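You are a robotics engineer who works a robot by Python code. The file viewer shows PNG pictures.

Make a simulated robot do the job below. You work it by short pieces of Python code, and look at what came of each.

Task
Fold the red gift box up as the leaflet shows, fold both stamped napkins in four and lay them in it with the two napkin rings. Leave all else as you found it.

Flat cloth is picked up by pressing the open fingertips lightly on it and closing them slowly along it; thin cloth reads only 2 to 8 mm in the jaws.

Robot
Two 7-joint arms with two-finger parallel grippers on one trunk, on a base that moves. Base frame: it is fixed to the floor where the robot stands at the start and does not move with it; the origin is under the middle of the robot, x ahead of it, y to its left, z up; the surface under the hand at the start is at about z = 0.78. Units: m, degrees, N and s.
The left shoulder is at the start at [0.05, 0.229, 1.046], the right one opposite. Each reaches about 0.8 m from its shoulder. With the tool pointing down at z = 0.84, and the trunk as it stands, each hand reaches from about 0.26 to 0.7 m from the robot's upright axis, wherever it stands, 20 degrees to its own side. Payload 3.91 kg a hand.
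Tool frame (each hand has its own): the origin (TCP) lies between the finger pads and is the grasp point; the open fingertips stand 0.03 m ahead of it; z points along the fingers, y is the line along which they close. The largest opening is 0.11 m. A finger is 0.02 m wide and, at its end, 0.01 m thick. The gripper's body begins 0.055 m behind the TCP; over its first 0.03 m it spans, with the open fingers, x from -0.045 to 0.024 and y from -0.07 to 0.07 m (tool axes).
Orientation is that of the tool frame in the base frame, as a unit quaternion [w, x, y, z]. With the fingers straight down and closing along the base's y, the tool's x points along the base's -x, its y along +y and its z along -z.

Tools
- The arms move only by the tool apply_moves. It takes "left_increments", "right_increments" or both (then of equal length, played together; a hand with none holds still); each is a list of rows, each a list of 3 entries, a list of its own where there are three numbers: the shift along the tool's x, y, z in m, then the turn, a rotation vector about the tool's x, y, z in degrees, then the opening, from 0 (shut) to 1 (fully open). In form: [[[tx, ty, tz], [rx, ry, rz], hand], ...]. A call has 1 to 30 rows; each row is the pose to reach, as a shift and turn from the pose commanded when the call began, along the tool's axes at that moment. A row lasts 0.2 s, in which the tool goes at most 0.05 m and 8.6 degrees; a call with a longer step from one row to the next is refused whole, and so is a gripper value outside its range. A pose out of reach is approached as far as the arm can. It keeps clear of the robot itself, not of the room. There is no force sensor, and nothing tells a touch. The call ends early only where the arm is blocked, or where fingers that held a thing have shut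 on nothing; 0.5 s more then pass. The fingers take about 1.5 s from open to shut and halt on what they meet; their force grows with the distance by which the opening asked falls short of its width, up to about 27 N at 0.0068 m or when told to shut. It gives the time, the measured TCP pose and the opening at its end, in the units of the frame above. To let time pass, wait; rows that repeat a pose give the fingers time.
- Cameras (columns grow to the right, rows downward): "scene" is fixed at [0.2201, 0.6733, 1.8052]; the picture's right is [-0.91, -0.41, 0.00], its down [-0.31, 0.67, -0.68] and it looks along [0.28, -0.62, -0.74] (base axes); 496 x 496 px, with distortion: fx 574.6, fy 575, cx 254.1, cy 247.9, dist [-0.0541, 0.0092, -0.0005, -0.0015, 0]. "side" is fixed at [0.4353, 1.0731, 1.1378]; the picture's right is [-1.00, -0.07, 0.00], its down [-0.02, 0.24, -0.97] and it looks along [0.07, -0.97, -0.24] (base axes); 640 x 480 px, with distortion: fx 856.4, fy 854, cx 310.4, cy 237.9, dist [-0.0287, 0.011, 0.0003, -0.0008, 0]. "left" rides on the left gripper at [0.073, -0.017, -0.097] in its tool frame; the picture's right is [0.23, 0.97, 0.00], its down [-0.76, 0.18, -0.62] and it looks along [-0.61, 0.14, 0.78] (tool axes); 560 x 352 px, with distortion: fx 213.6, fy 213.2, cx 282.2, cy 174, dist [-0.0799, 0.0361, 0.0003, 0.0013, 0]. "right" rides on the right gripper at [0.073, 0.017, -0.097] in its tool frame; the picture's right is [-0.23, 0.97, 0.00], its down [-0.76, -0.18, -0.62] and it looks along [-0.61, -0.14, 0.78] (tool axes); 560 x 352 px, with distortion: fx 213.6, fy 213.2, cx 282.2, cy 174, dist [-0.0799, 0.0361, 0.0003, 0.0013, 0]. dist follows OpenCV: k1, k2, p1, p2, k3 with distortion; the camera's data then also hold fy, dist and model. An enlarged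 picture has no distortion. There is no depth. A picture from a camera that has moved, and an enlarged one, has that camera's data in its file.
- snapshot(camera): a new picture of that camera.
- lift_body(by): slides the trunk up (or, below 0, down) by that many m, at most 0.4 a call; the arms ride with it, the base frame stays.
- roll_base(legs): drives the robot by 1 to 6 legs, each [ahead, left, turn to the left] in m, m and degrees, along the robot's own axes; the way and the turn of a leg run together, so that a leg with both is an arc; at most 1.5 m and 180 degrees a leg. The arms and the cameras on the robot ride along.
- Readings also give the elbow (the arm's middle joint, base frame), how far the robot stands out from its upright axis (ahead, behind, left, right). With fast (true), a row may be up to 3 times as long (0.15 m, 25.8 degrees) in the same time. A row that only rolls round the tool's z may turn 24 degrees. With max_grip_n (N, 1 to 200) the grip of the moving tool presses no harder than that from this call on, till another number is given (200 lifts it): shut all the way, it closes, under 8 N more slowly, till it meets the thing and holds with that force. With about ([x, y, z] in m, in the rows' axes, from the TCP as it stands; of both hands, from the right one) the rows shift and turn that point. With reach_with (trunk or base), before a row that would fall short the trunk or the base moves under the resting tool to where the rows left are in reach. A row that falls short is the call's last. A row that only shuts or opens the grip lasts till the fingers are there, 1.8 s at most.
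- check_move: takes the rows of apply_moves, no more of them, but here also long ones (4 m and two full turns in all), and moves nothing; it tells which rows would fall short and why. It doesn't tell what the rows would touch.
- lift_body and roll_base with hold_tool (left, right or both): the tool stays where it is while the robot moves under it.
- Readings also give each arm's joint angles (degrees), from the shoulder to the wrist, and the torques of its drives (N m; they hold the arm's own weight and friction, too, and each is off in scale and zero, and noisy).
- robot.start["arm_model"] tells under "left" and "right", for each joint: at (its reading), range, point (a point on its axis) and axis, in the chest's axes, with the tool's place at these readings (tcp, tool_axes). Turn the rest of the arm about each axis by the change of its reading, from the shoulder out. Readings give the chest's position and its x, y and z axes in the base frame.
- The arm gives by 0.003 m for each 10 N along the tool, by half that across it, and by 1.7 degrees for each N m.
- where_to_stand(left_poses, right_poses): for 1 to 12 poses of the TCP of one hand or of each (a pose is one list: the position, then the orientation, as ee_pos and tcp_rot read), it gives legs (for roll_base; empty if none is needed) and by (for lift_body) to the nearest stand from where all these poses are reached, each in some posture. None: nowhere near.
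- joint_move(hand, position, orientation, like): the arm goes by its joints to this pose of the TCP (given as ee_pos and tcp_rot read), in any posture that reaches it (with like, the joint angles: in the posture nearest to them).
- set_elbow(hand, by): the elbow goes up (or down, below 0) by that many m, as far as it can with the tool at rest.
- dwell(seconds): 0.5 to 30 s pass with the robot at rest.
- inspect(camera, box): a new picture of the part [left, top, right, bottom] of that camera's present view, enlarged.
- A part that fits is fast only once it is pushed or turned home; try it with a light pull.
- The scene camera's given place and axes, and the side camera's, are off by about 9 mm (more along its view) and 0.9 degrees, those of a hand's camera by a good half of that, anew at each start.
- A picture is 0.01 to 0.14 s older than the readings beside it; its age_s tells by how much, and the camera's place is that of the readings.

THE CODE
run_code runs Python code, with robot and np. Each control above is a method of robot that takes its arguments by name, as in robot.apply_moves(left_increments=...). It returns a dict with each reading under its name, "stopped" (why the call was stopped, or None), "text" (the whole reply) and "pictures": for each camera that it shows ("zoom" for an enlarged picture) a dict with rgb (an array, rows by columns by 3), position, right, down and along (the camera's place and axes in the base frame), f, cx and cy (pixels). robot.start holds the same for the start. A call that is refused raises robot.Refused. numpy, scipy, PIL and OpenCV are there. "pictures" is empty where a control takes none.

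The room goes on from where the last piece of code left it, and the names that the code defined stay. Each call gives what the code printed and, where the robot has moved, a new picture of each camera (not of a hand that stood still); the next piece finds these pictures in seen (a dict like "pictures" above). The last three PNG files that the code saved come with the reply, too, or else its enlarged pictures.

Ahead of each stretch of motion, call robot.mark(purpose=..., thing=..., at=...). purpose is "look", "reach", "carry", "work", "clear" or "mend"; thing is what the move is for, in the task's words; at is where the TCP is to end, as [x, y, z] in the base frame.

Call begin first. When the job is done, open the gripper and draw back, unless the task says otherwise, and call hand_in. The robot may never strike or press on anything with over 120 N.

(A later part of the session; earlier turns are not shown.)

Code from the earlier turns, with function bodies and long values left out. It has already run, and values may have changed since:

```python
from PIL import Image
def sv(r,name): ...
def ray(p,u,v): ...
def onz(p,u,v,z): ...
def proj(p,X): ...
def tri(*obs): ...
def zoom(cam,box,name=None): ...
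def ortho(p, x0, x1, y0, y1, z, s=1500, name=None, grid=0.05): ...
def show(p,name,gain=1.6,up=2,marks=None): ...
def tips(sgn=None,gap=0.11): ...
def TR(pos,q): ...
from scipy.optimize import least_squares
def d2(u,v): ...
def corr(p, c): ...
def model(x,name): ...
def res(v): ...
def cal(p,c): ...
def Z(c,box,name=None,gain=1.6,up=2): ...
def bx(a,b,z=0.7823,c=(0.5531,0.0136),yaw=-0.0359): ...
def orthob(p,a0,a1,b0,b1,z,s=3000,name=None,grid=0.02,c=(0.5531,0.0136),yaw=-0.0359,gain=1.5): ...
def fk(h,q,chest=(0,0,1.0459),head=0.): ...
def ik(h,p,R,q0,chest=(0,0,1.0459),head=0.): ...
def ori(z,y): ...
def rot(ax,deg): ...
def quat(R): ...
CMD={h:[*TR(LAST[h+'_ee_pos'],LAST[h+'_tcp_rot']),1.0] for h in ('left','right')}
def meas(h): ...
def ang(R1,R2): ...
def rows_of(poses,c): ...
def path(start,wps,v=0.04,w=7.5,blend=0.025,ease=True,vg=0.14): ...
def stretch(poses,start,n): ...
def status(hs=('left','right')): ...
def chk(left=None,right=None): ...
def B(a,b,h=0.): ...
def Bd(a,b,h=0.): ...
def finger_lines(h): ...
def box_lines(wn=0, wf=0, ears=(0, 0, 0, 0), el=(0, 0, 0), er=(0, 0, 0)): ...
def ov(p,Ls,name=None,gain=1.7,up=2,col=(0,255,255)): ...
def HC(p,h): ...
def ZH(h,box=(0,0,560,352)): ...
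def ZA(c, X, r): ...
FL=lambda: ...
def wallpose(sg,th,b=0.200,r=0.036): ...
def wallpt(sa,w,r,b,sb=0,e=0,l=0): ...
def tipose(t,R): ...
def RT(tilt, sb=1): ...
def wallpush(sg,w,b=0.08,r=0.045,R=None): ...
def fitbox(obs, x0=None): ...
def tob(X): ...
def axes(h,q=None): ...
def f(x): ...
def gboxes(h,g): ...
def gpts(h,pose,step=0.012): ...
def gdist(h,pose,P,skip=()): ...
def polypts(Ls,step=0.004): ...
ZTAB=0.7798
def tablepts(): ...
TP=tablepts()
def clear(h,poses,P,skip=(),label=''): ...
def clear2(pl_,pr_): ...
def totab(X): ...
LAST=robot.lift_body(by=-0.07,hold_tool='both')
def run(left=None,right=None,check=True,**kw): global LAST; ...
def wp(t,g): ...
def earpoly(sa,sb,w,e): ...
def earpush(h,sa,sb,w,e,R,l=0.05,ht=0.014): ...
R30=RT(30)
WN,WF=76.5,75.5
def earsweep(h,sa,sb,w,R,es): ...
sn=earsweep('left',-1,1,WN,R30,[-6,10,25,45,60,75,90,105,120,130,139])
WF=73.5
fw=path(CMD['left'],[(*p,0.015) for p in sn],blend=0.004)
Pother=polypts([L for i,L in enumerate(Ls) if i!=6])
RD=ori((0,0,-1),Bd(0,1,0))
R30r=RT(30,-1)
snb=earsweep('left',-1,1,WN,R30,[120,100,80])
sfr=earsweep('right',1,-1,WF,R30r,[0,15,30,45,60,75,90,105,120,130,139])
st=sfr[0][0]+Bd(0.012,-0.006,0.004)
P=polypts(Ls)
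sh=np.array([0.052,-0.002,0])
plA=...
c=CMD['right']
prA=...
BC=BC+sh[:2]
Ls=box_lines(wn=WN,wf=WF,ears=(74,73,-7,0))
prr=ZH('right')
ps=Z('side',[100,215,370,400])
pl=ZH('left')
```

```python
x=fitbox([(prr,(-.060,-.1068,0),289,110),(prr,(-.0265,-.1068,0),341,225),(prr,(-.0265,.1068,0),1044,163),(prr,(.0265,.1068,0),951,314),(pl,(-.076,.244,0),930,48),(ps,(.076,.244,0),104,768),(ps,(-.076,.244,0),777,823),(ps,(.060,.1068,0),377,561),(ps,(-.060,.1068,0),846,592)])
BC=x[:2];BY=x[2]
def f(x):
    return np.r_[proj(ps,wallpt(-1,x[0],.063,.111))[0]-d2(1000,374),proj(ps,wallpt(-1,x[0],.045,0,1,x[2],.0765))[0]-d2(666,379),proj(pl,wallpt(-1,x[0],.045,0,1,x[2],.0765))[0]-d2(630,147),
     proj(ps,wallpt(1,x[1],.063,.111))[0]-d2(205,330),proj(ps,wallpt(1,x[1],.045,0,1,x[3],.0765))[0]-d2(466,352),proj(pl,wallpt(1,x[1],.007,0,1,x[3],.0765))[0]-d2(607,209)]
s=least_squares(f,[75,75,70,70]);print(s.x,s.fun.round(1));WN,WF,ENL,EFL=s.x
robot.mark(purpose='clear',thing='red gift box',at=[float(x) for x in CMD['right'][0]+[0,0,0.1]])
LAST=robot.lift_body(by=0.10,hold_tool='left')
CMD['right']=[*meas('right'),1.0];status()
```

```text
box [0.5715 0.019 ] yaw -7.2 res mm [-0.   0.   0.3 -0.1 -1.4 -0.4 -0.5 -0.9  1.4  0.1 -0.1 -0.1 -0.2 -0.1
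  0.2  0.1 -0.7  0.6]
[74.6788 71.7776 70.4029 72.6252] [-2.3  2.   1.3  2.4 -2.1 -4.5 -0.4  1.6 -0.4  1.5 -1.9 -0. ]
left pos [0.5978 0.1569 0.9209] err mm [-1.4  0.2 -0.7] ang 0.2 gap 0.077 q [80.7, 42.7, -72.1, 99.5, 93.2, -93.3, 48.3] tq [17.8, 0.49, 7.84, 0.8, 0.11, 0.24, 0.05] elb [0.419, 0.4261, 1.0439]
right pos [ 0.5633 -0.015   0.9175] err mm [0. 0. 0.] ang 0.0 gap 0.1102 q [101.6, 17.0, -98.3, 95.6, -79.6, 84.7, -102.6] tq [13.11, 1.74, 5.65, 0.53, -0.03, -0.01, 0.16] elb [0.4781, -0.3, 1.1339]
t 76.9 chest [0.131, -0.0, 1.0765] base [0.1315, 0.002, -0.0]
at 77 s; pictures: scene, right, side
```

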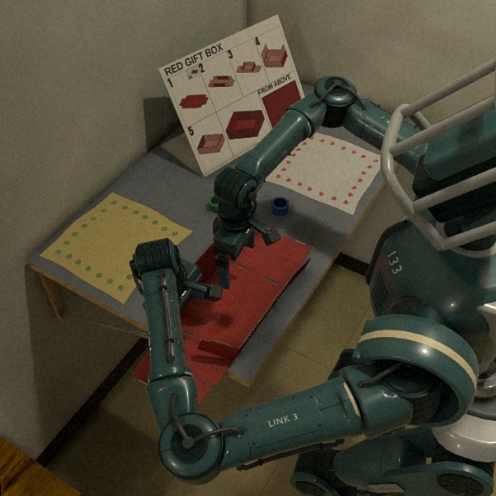

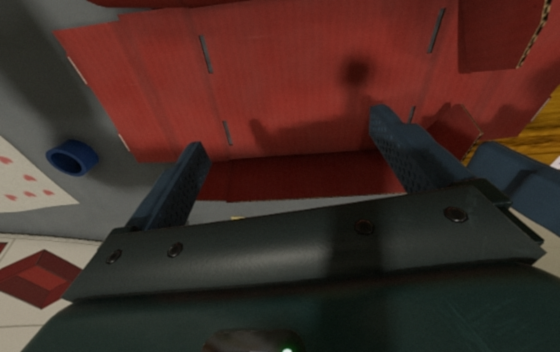

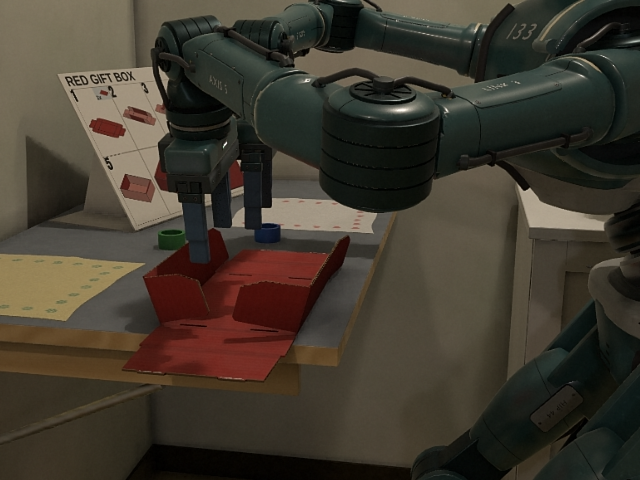

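```python
RD=ori((0,0,-1),Bd(0,1,0));R30r=RT(30,-1)
plA=path(CMD['left'],[(B(0,0.05,0.135),RD,0.85,0.03),(B(0,0.035,0.09),RD,0.88),(B(0,0.035,0.037),RD,0.88,0.025),(B(0,0.035,0.0235),RD,0.88,0.006)],blend=0.015)
sfr=earsweep('right',1,-1,WF,R30r,[0,15,30,45,60,75,90,105,120,130,140])
st=sfr[0][0]+Bd(0.012,-0.006,0.004)
prA=path(CMD['right'],[(*tipose(B(0.105,-0.155,0.10),RT(24,-1)),0.15),(*tipose(B(0.133,-0.165,0.06),R30r),0.0),(st,R30r,0.0,0.02)],blend=0.02)
plA=[tuple(CMD['left'])]*2+plA
Ls=box_lines(wn=WN,wf=WF,ears=(ENL,EFL,-7,0));P=polypts(Ls)
BLUE=np.array([0.5841,-0.3055]);GREEN=np.array([0.7331,-0.2503])
def ringpts(c,z0=ZTAB): t=np.linspace(0,2*np.pi,24);return np.vstack([np.stack([c[0]+0.022*np.cos(t),c[1]+0.022*np.sin(t),np.full(24,z0+z)],1) for z in (0.005,0.024)])
RP=np.vstack([ringpts(BLUE),ringpts(GREEN)])
clear('left',plA,polypts(Ls[5:]),label='L');clear('right',prA,P,label='R');clear('right',prA+sfr,RP,label='rings');clear2(plA,prA);clear2([plA[-1]],sfr)
robot.mark(purpose='reach',thing='red gift box',at=[float(x) for x in prA[-1][0]])
run(left=plA,right=prA);status()
pl=ZH('left');ov(pl,Ls,'z3.png');ps=Z('side',[100,215,370,400]);ov(ps,Ls+FL(),'z2.png');
```

```text
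L min 18.6 mm row 10 / 13 tip+ at [-0.002  0.113  0.   ]
R min 13.7 mm row 10 / 11 mid+ at [ 0.1   -0.161  0.055]
rings min 45.2 mm row 10 / 22 body at [ 0.173 -0.253  0.022]
hands: min 49.5 mm ('car-', 0, array([0.006, 0.036, 0.191]))
hands: min 19.9 mm ('body', 10, array([ 0.016, -0.054,  0.134]))
left pos [0.5751 0.053  0.8129] err mm [-0.8 -0.8  7.1] ang 0.6 gap 0.0961 q [76.1, 22.9, -85.8, 95.8, 76.7, -90.3, 65.4] tq [11.71, -0.33, 2.59, 0.07, -0.15, 0.86, 0.04] elb [0.4659, 0.3321, 1.0069]
right pos [ 0.6722 -0.1731  0.8291] err mm [-0.9 -0.4  0.8] ang 0.2 gap 0.05 q [81.0, 44.5, -91.3, 81.3, -71.3, 61.9, -143.2] tq [14.83, 2.25, 5.85, 2.0, 0.29, -0.31, 0.17] elb [0.4141, -0.4311, 1.0389]
t 80.1 chest [0.1298, 0.0001, 1.0758] base [0.1315, 0.002, -0.0]
at 82 s; pictures: scene, right, left, side, z3.png, z2.png
```

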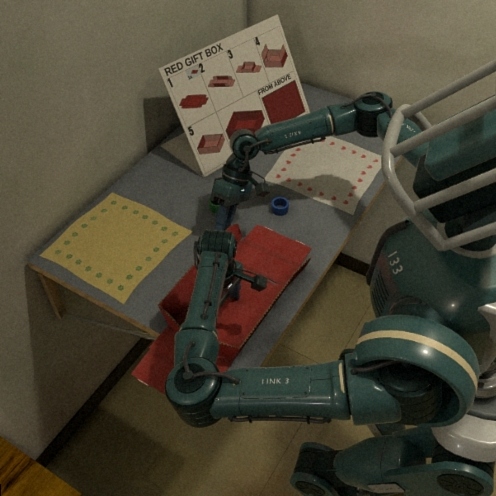

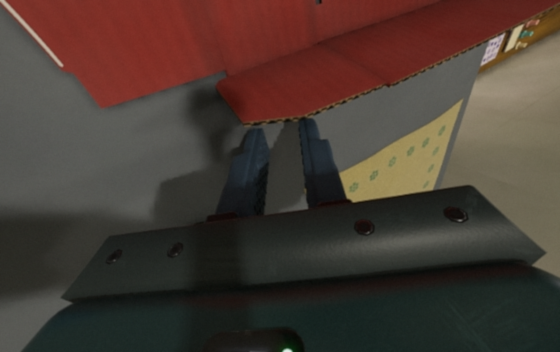

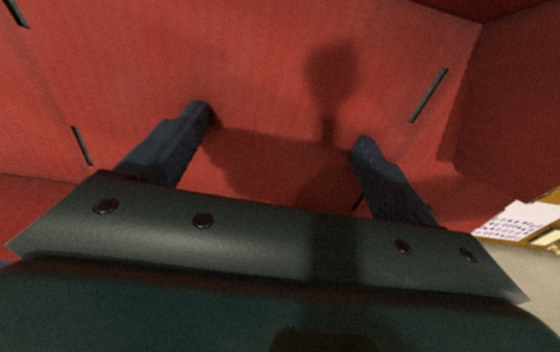

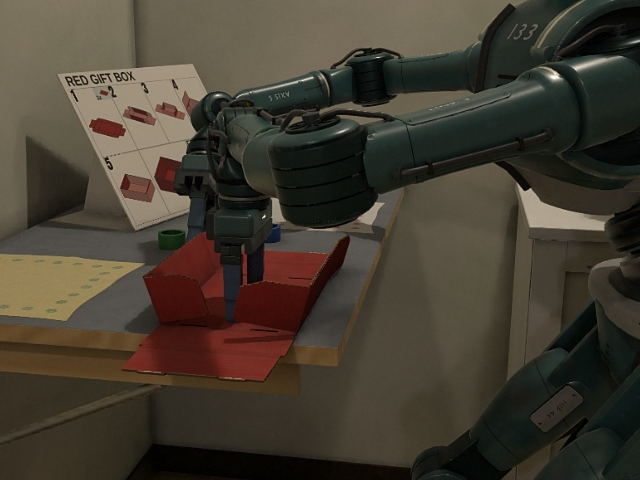

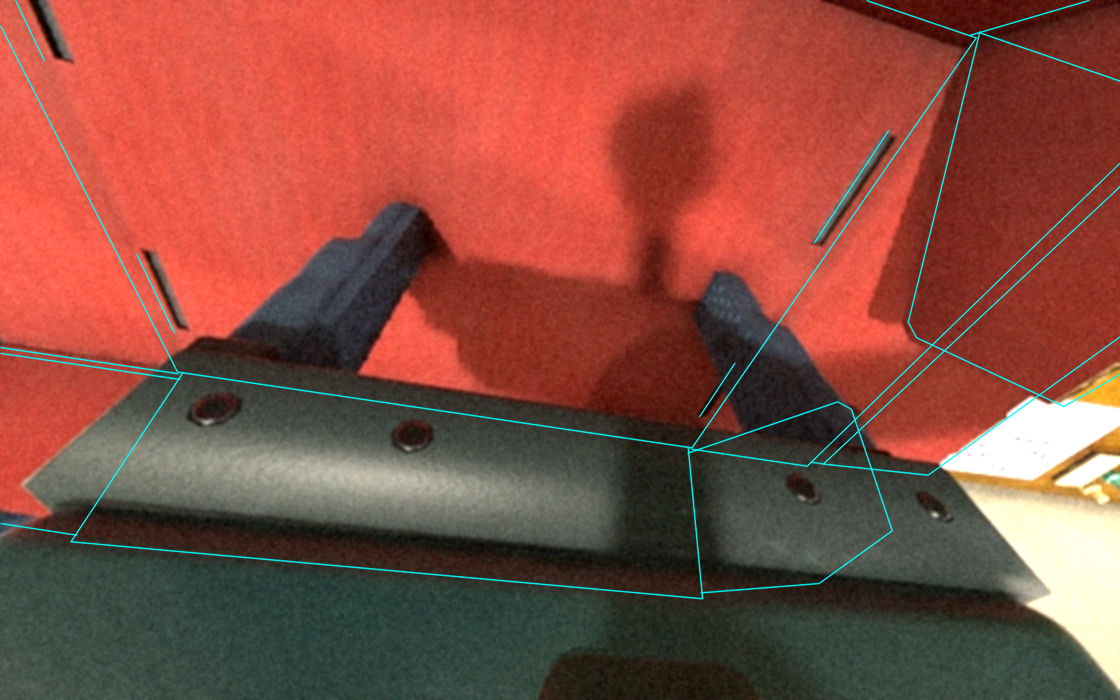

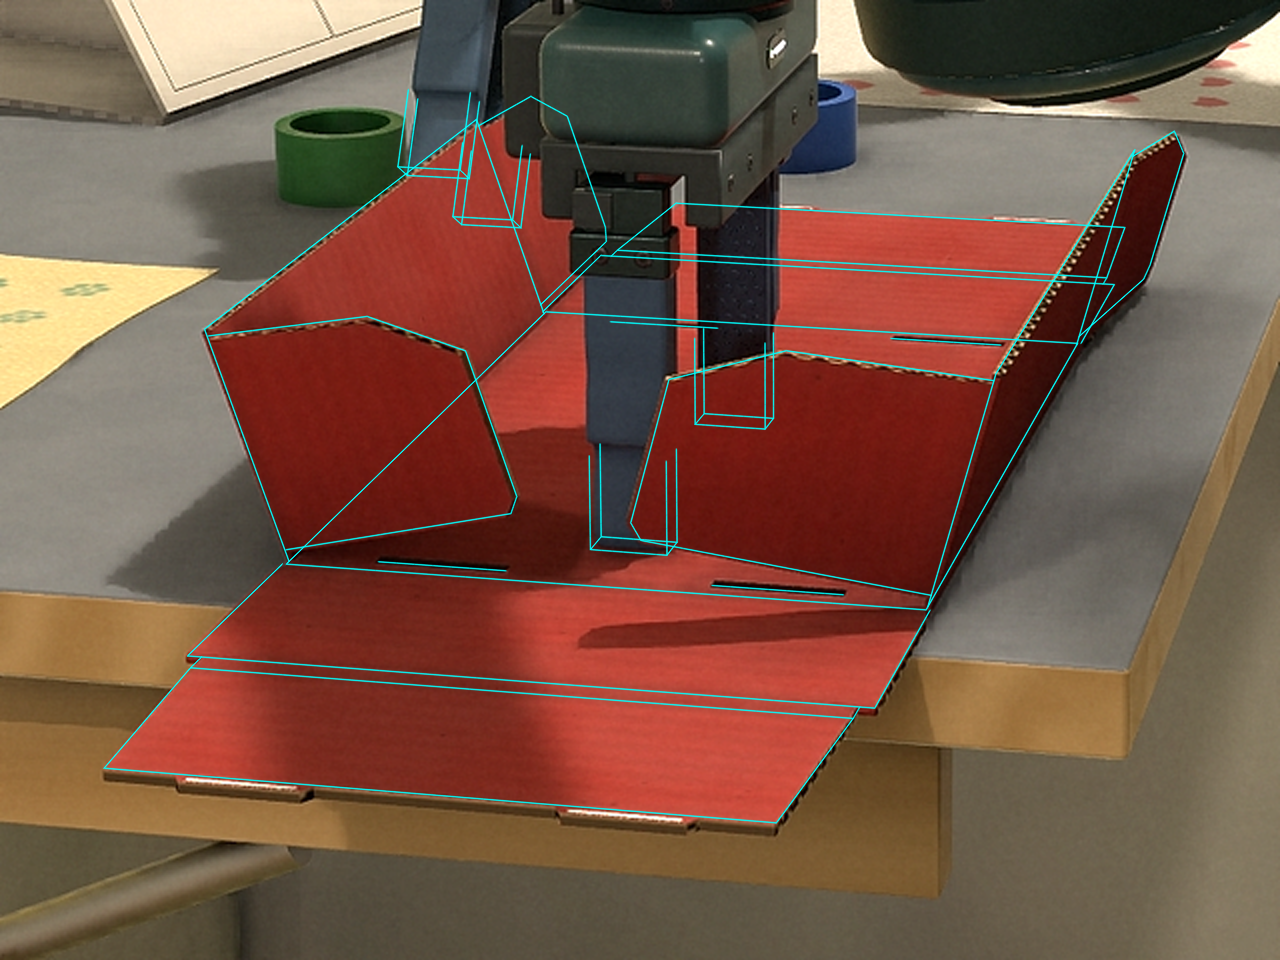

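```python
r=robot.snapshot(camera='right');print(r['text'][:600]);print([k for k in r])
Image.fromarray(r['pictures']['right']['rgb']).save('z1.png')
print([round(p[2],2) for p in prA])
```

```text
taken
['stopped', 'text', 'taken', 'pictures']
[0.95, 0.83, 0.69, 0.55, 0.41, 0.27, 0.14, 0.02, 0.0, 0.0, 0.0]
at 82 s; pictures: z1.png
```

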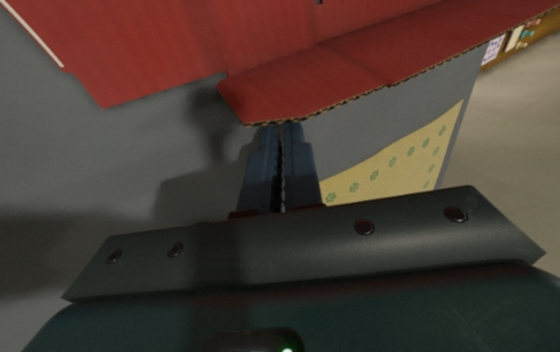

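```python
Rn=rot(Bd(0,1,0),6)@R30r
fw=path(CMD['right'],[(*p,0.015) for p in sfr],blend=0.004)
sb_=earsweep('right',1,-1,WF,R30r,[120,100,80,62])
snr=earsweep('right',-1,-1,WN,Rn,[-8,10,25,45,60,75,90,105,120,130,141])
st=snr[0][0]+Bd(-0.010,-0.006,0.004)
back=path(fw[-1],[(*p,0.018) for p in sb_]+[(*tipose(B(0.015,-0.18,0.028),R30r),0.0,0.025),(*tipose(B(-0.06,-0.21,0.03),Rn),0.0),(*tipose(B(-0.122,-0.205,0.026),Rn),0.0),(st,Rn,0.0,0.025)]+[(*p,0.015) for p in snr],blend=0.010)
Ls=box_lines(wn=WN,wf=WF,ears=(ENL,EFL,-7,72))
print([L.mean(0).round(2) for L in Ls[5:11]])
clear('right',back[8:],polypts([L for i,L in enumerate(Ls) if i!=7]),label='others');clear('right',back[:-13],polypts([Ls[7]]),label='near ear');clear('right',fw+back,RP,label='rings');clear2([CMD['left']],fw+back)
chk(right=fw+back)
q=np.array(LAST['right_joint angles'])
for p in (fw+back)[::5]:
    q,e,ea=ik('right',p[0],p[1],q,np.array(LAST['chest position']));print(q.round(0),round(e,1),fk('right',q,np.array(LAST['chest position']))[2][3])
```

```text
[array([0.48, 0.03, 0.81]), array([0.54, 0.15, 0.82]), array([ 0.46, -0.12,  0.81]), array([0.66, 0.01, 0.81]), array([0.64, 0.14, 0.82]), array([ 0.61, -0.11,  0.82])]
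others min 12.5 mm row 7 / 18 tip- at [-0.083 -0.173  0.   ]
near ear min 10.5 mm row 12 / 13 mid+ at [-0.103 -0.161  0.054]
rings min 46.0 mm row 0 / 39 body at [ 0.173 -0.253  0.022]
hands: min 18.9 mm ('body', 38, array([-0.005, -0.054,  0.131]))
39 rows: every row is in reach
[  81.   44.  -91.   82.  -72.   61. -142.] 0.0 [ 0.412  -0.4317  1.0381]
[  82.   52.  -93.  101.  -78.   57. -131.] 0.0 [ 0.3831 -0.4617  1.0447]
[  83.   44.  -95.  104.  -84.   54. -117.] 0.0 [ 0.414  -0.4305  1.0439]
[  82.   48.  -94.  105.  -83.   55. -120.] 0.0 [ 0.4012 -0.4446  1.0448]
[  82.   64.  -94.  115.  -79.   57. -128.] 0.0 [ 0.333  -0.498   1.0519]
[  78.   67.  -97.  136.  -93.   53. -106.] 0.0 [ 0.3153 -0.5066  1.0449]
[  79.   63.  -95.  123.  -83.   56. -116.] 0.0 [ 0.3375 -0.4947  1.0447]
[  81.   49.  -94.  114.  -83.   56. -112.] 0.0 [ 0.3935 -0.4514  1.0395]
at 82 s; pictures: scene, right, side
```

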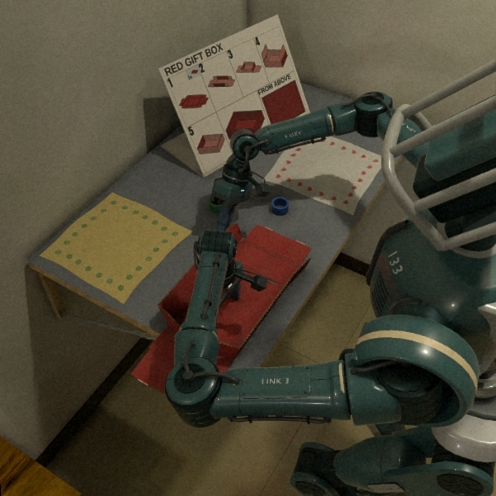

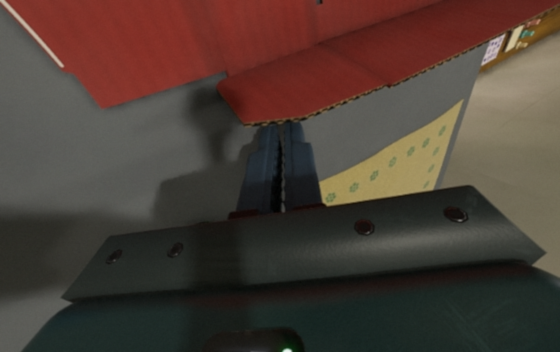

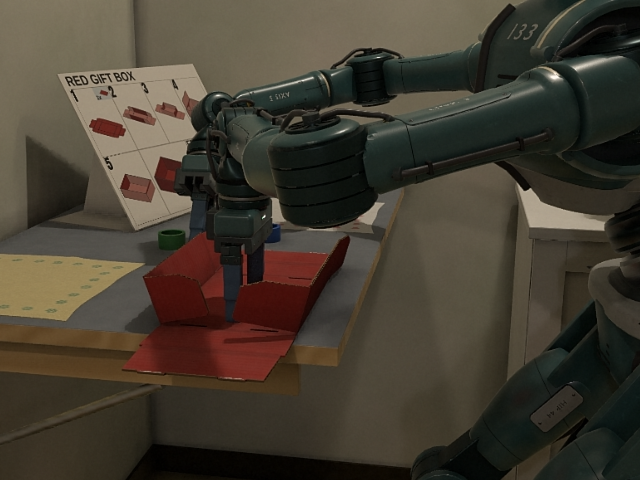

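```python
robot.mark(purpose='work',thing='red gift box',at=[float(x) for x in fw[-1][0]])
run(right=fw,max_grip_n=200);status(['right'])
Ls=box_lines(wn=WN,wf=WF,ears=(ENL,EFL,-7,137));ov(ZH('left'),Ls,'z1.png')
assert np.linalg.norm(meas('right')[0]-CMD['right'][0])<0.004
robot.mark(purpose='work',thing='red gift box',at=[float(x) for x in back[-1][0]])
run(right=back);status()
Ls=box_lines(wn=WN,wf=WF,ears=(ENL,EFL,137,72));ov(ZH('left'),Ls,'z2.png');ov(ZH('right'),Ls,'z3.png');
```

```text
right pos [ 0.599  -0.0733  0.8347] err mm [-1.1 -0.3  0.4] ang 0.2 gap 0.0 q [83.0, 41.1, -94.8, 101.2, -83.8, 54.5, -116.8] tq [12.92, 1.35, 6.4, 1.99, 0.3, -0.48, 0.09] elb [0.4259, -0.417, 1.0441]
t 85.2 chest [0.1299, 0.0001, 1.0754] base [0.1314, 0.002, -0.0]
left pos [0.5752 0.0529 0.8129] err mm [-0.7 -0.9  7.1] ang 0.6 gap 0.0961 q [76.0, 22.8, -85.9, 95.8, 76.7, -90.3, 65.4] tq [11.79, -0.13, 2.85, 0.13, -0.14, 0.84, 0.05] elb [0.4659, 0.3321, 1.0069]
right pos [ 0.5223 -0.0636  0.8345] err mm [-1.3 -0.6  0.4] ang 0.1 gap 0.0 q [81.7, 45.0, -95.3, 114.7, -86.2, 54.6, -105.7] tq [11.02, 1.61, 5.53, 2.55, 0.25, -0.53, 0.1] elb [0.412, -0.4339, 1.0408]
t 90.7 chest [0.1299, 0.0001, 1.0763] base [0.1315, 0.002, -0.0]
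at 91 s; pictures: scene, right, side, z1.png, z2.png, z3.png
```

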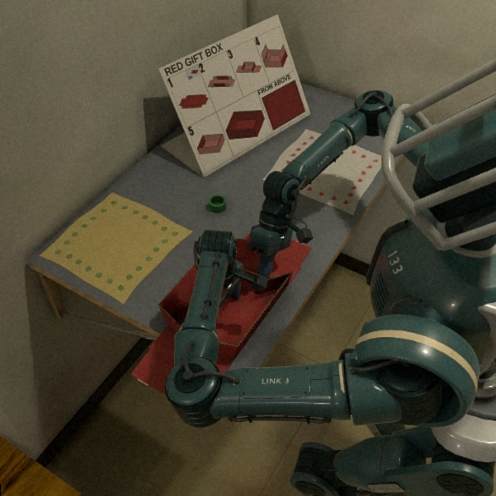

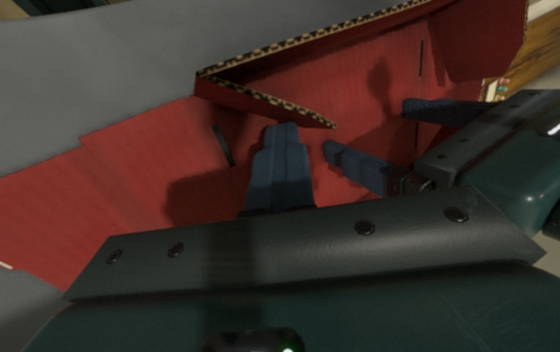

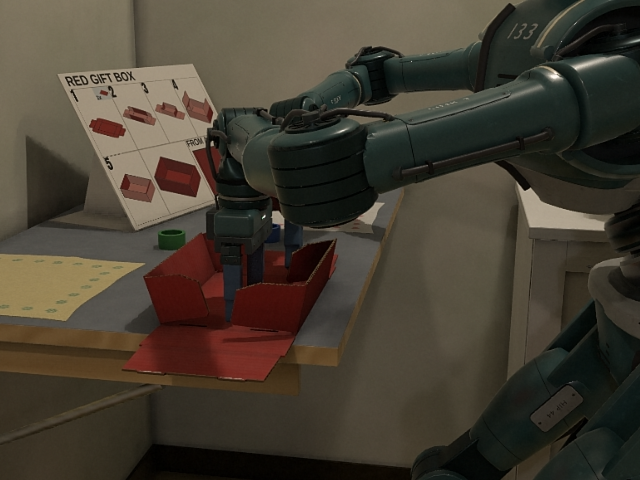

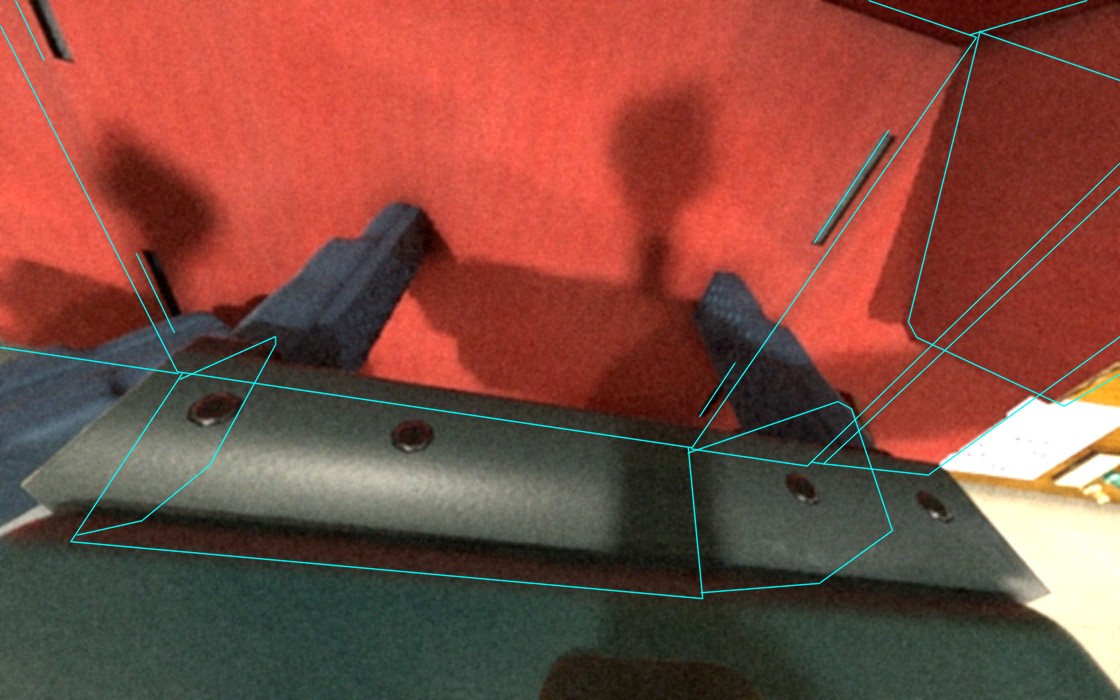

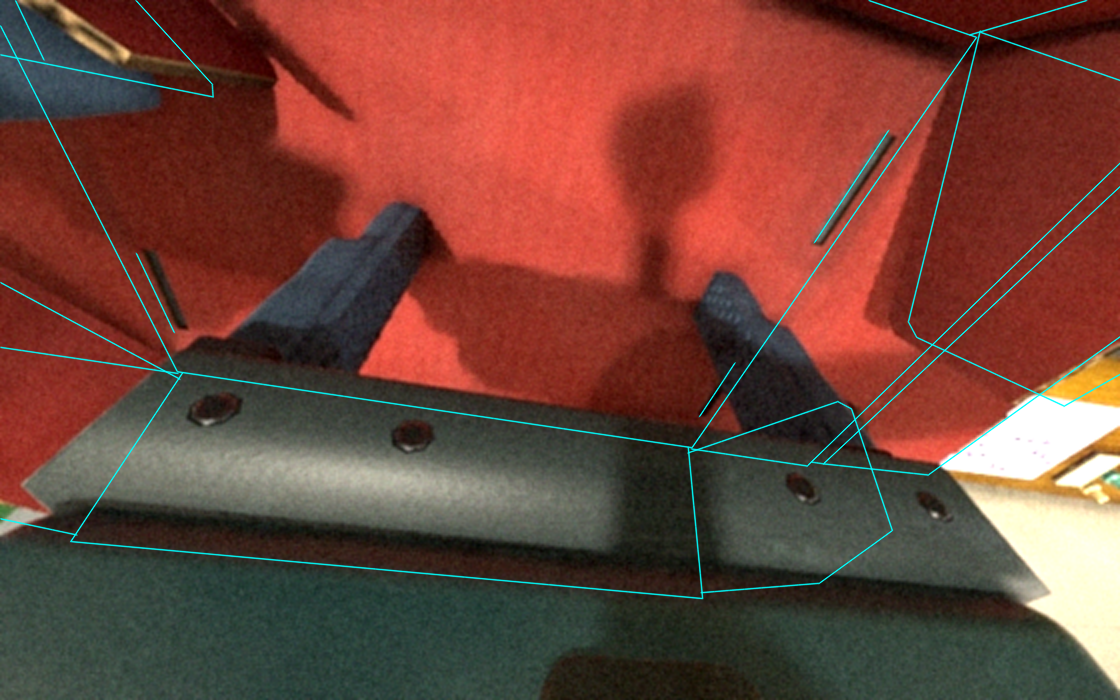

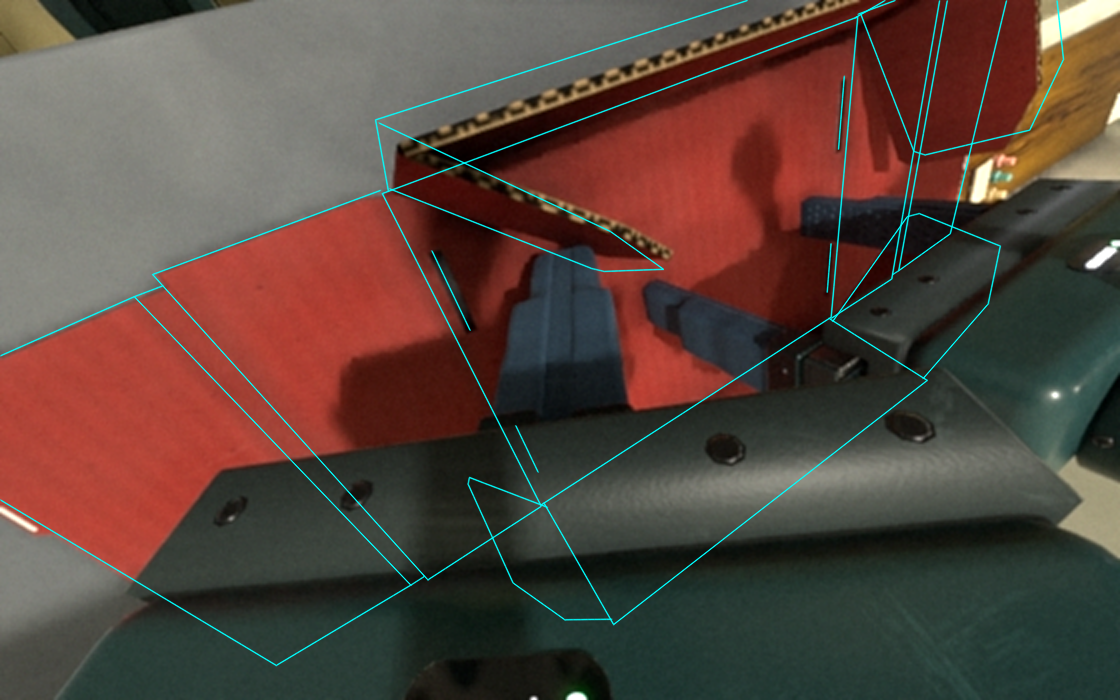

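```python
def endpose(sb,s,h,th,g,ref='T',a=0.0):
    # ref T: tip centre; F2: pad edge of the outer finger; F1o: outer tip edge of the inner finger
    t=np.radians(th);o=np.array([np.sin(t),np.cos(t)]);T=np.array([s,h],float)
    if ref=='F2': T=T+o*g/2
    if ref=='F1o': T=T-o*(g/2+0.009)
    return (*tipose(B(a,sb*(0.113-T[0]),T[1]),RT(90-th,sb)),g/0.11)
def spiral(sb,r,al,th,a=0.0):
    al=np.radians(al);n=np.array([-np.sin(al),-np.cos(al)])*0.0013
    return endpose(sb,-r*np.cos(al)+n[0],-0.0012+r*np.sin(al)+n[1],th,0.0,'F1o',a)
snb=earsweep('right',-1,-1,WN,Rn,[120,100,80])
prA=path(CMD['right'],[(*p,0.018) for p in snb]+[(*tipose(B(-0.025,-0.157,0.045),Rn),0.0,0.02),(*tipose(B(-0.015,-0.15,0.10),RT(22,-1)),0.15,0.025),(B(0,-0.075,0.135),RD,0.41,0.03),(B(0,-0.062,0.09),RD,0.41),(B(0,-0.062,0.039),RD,0.41,0.025),(B(0,-0.062,0.0225),RD,0.41,0.006)],blend=0.015)
c=CMD['left']
under=endpose(1,-0.118,-0.040,30,0)
plA=[tuple(c)]*6+path(c,[(c[0]+[0,0,0.03],None,0.8,0.02),(B(0,0.045,0.13),RD,0.5),(*tipose(B(0,0.19,0.11),RT(30)),0.1),(*tipose(B(0,0.275,0.04),RT(56)),0.0),(*endpose(1,-0.158,-0.03,30,0),0.03),(*under,0.02)],blend=0.02)
Ls=box_lines(wn=WN,wf=WF,ears=(ENL,EFL,72,72));P=polypts(Ls)
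clear('left',plA[9:],P,label='L');clear('left',plA[9:],TP,label='L table');clear('right',prA[6:],polypts(Ls[5:]),label='R');clear2(plA,prA);print(len(plA),len(prA))
up=[(*spiral(1,r,al,30),0.016) for r,al in ((0.122,-5),(0.12,8),(0.114,20),(0.096,34),(0.072,45),(0.057,56),(0.054,68),(0.054,80),(0.054,89))]
pl2=path(plA[-1],up,blend=0.006)
K=[(-0.011,0.044,26,0.02),(-0.003,0.046,30,0.05),(-0.0015,0.046,50,0.052),(-0.0015,0.044,70,0.05),(-0.0015,0.042,90,0.044),(-0.0015,0.030,90,0.032),(-0.0015,0.024,90,0.018)]
pl3=path(pl2[-1],[(*endpose(1,*k,'F2'),0.008) for k in K],blend=0.003,w=5,vg=0.07)
clear2(pl2+pl3,[prA[-1]]);clear('left',pl2+pl3,TP,label='table');clear('left',pl2+pl3,polypts(Ls[5:6]+Ls[8:9]),label='walls')
chk(left=plA,right=prA);chk(left=plA+pl2+pl3);print(len(pl2),len(pl3))
```

```text
L min 9.1 mm row 14 / 15 mid- at [0.006 0.244 0.   ]
L table min 81.1 mm row 0 / 15 tip- at [-0.009  0.    -0.002]
R min 11.6 mm row 11 / 12 body at [ 0.027 -0.134  0.065]
hands: min 5.8 mm ('body', 10, array([-0.001, -0.014,  0.189]))
24 18
hands: min 15.8 mm ('body', 32, array([0.024, 0.008, 0.127]))
table min 26.5 mm row 36 / 37 tip- at [-0.01   0.096 -0.002]
walls min 75.3 mm row 36 / 37 tip- at [-0.083  0.095  0.004]
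24 rows: every row is in reach
61 rows: every row is in reach
13 24
at 91 s; pictures: scene, side
```

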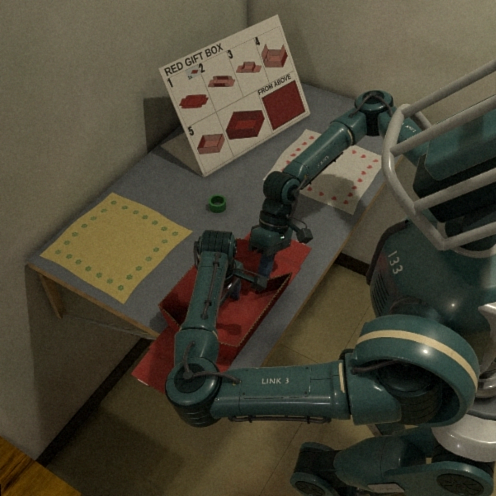

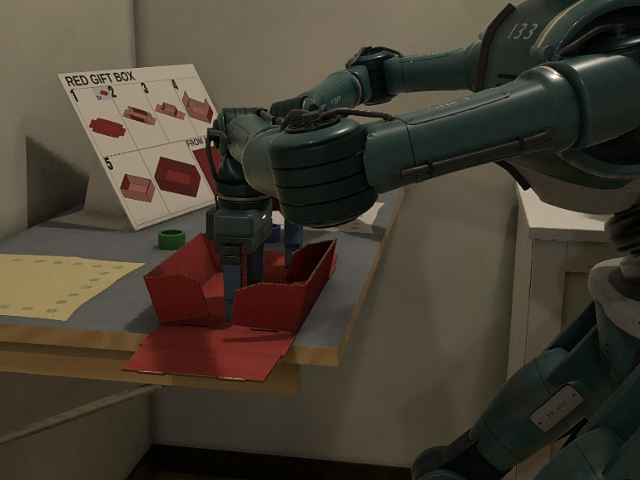

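```python
plA=plA[2:]
prA2=path(CMD['right'],[(*p,0.018) for p in snb]+[(*tipose(B(-0.025,-0.157,0.045),Rn),0.0,0.02),(*tipose(B(-0.015,-0.15,0.10),RT(22,-1)),0.15,0.02),(B(0,-0.075,0.135),RD,0.41,0.02),(B(0,-0.062,0.09),RD,0.41),(B(0,-0.062,0.039),RD,0.41,0.025),(B(0,-0.062,0.0225),RD,0.41,0.006)],blend=0.015)
clear2(plA,prA2)
robot.mark(purpose='reach',thing='red gift box',at=[float(x) for x in plA[-1][0]])
run(left=plA,right=prA2,max_grip_n=200);status()
prr=ZH('right');ov(prr,Ls,'z1.png');pl=ZH('left');ov(pl,Ls+FL(),'z2.png');pc=ZA('scene',B(0,0.05,0),0.22);ov(pc,Ls,'z3.png');
```

```text
hands: min 24.1 mm ('body', 0, array([-0.002, -0.059,  0.131]))
left pos [0.6025 0.2743 0.7568] err mm [-1.2  0.3 -0.5] ang 0.3 gap 0.0 q [46.0, 51.2, -58.7, 64.0, 129.8, -81.2, -13.4] tq [16.41, 3.72, 6.49, 1.74, 0.81, -0.35, 0.04] elb [0.337, 0.46, 0.939]
right pos [ 0.5634 -0.0427  0.8148] err mm [-0.4 -0.2 10. ] ang 0.1 gap 0.0461 q [89.7, 21.3, -102.6, 97.6, -92.0, 77.4, -96.2] tq [5.75, 0.39, 0.11, 0.95, -0.14, -0.89, 0.08] elb [0.477, -0.323, 1.07]
t 96.0 chest [0.1296, 0.0001, 1.0758] base [0.1315, 0.002, -0.0]
at 96 s; pictures: scene, right, left, side, z1.png, z2.png, z3.png
```

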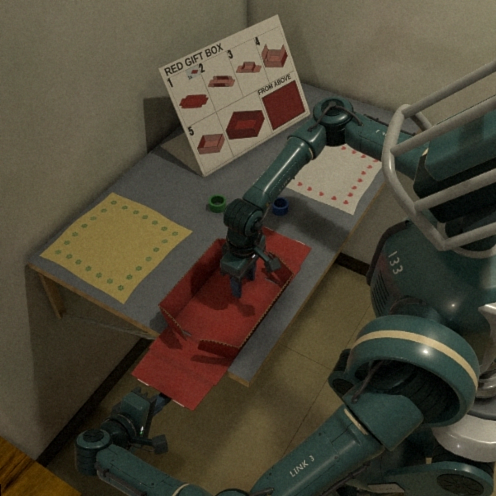

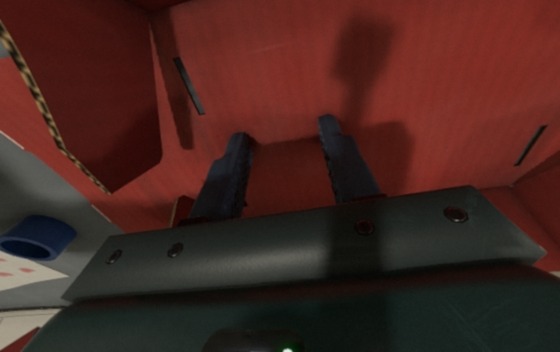

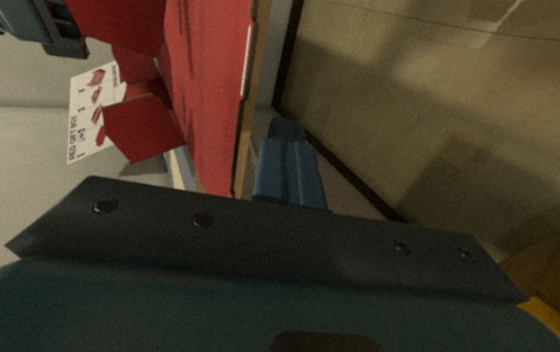

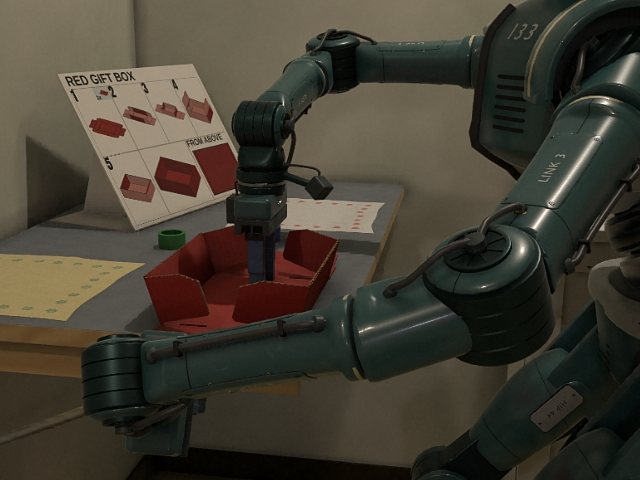

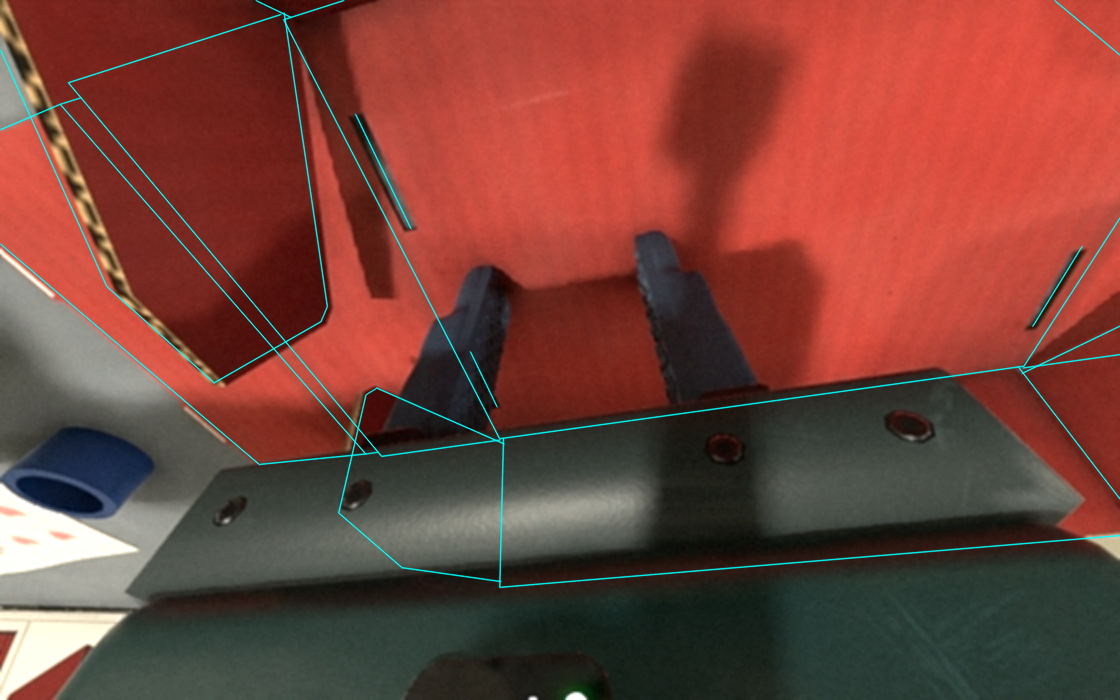

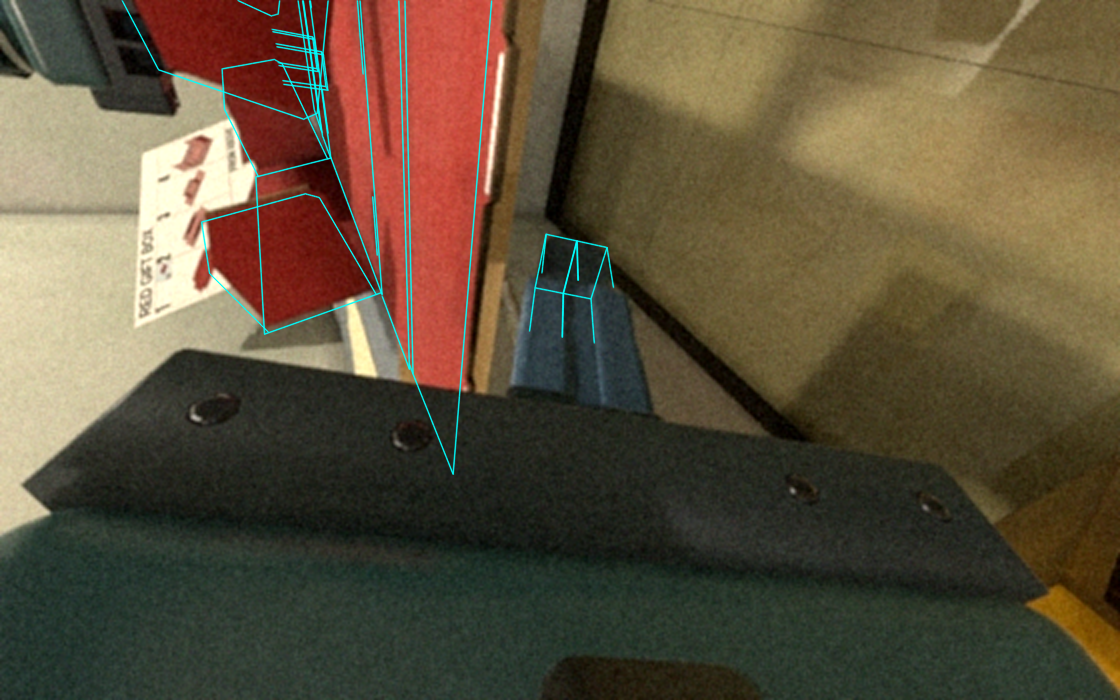

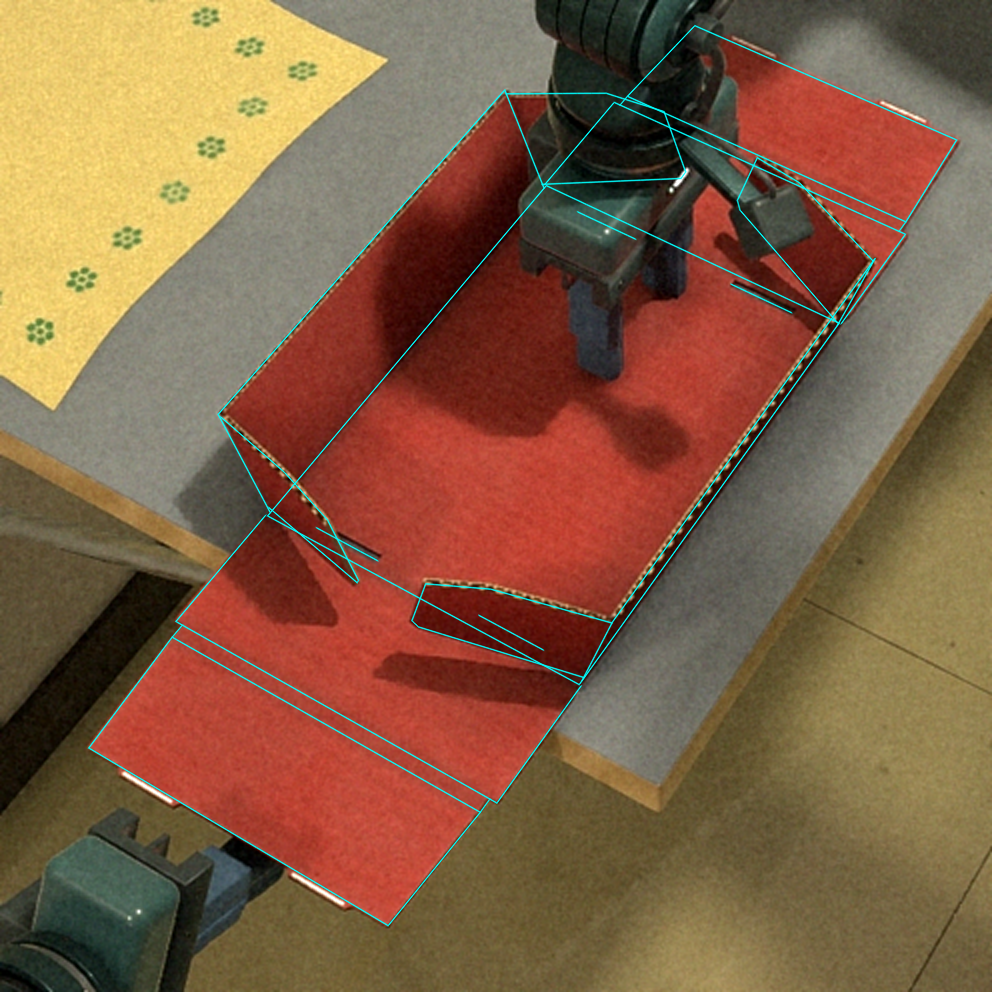

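```python
pl2=path(CMD['left'],up,blend=0.006)
robot.mark(purpose='work',thing='red gift box',at=[float(x) for x in pl2[-1][0]])
run(left=pl2);status()
Ls=box_lines(wn=WN,wf=WF,ears=(90,90,72,72),el=(90,0,0))
prr=ZH('right');ov(prr,Ls,'z1.png');pl=ZH('left');ov(pl,Ls,'z2.png');pc=ZA('scene',B(0,0.11,0.05),0.14);ov(pc,Ls,'z3.png');
```

```text
left pos [0.5892 0.1645 0.8425] err mm [-0.6  0.9  0.2] ang 0.5 gap 0.0 q [51.5, 52.9, -60.5, 89.4, 126.5, -67.6, 9.8] tq [15.74, 1.03, 6.59, 3.31, 1.04, -0.05, 0.1] elb [0.3441, 0.466, 0.96]
right pos [ 0.5634 -0.0425  0.8148] err mm [-0.4 -0.  10. ] ang 0.1 gap 0.0461 q [90.5, 21.1, -103.7, 97.6, -91.4, 76.5, -96.2] tq [5.63, 0.75, 0.2, 1.03, -0.17, -0.88, 0.11] elb [0.4781, -0.322, 1.0749]
t 98.9 chest [0.1297, 0.0004, 1.0767] base [0.1315, 0.002, -0.0]
at 99 s; pictures: scene, left, side, z1.png, z2.png, z3.png
```

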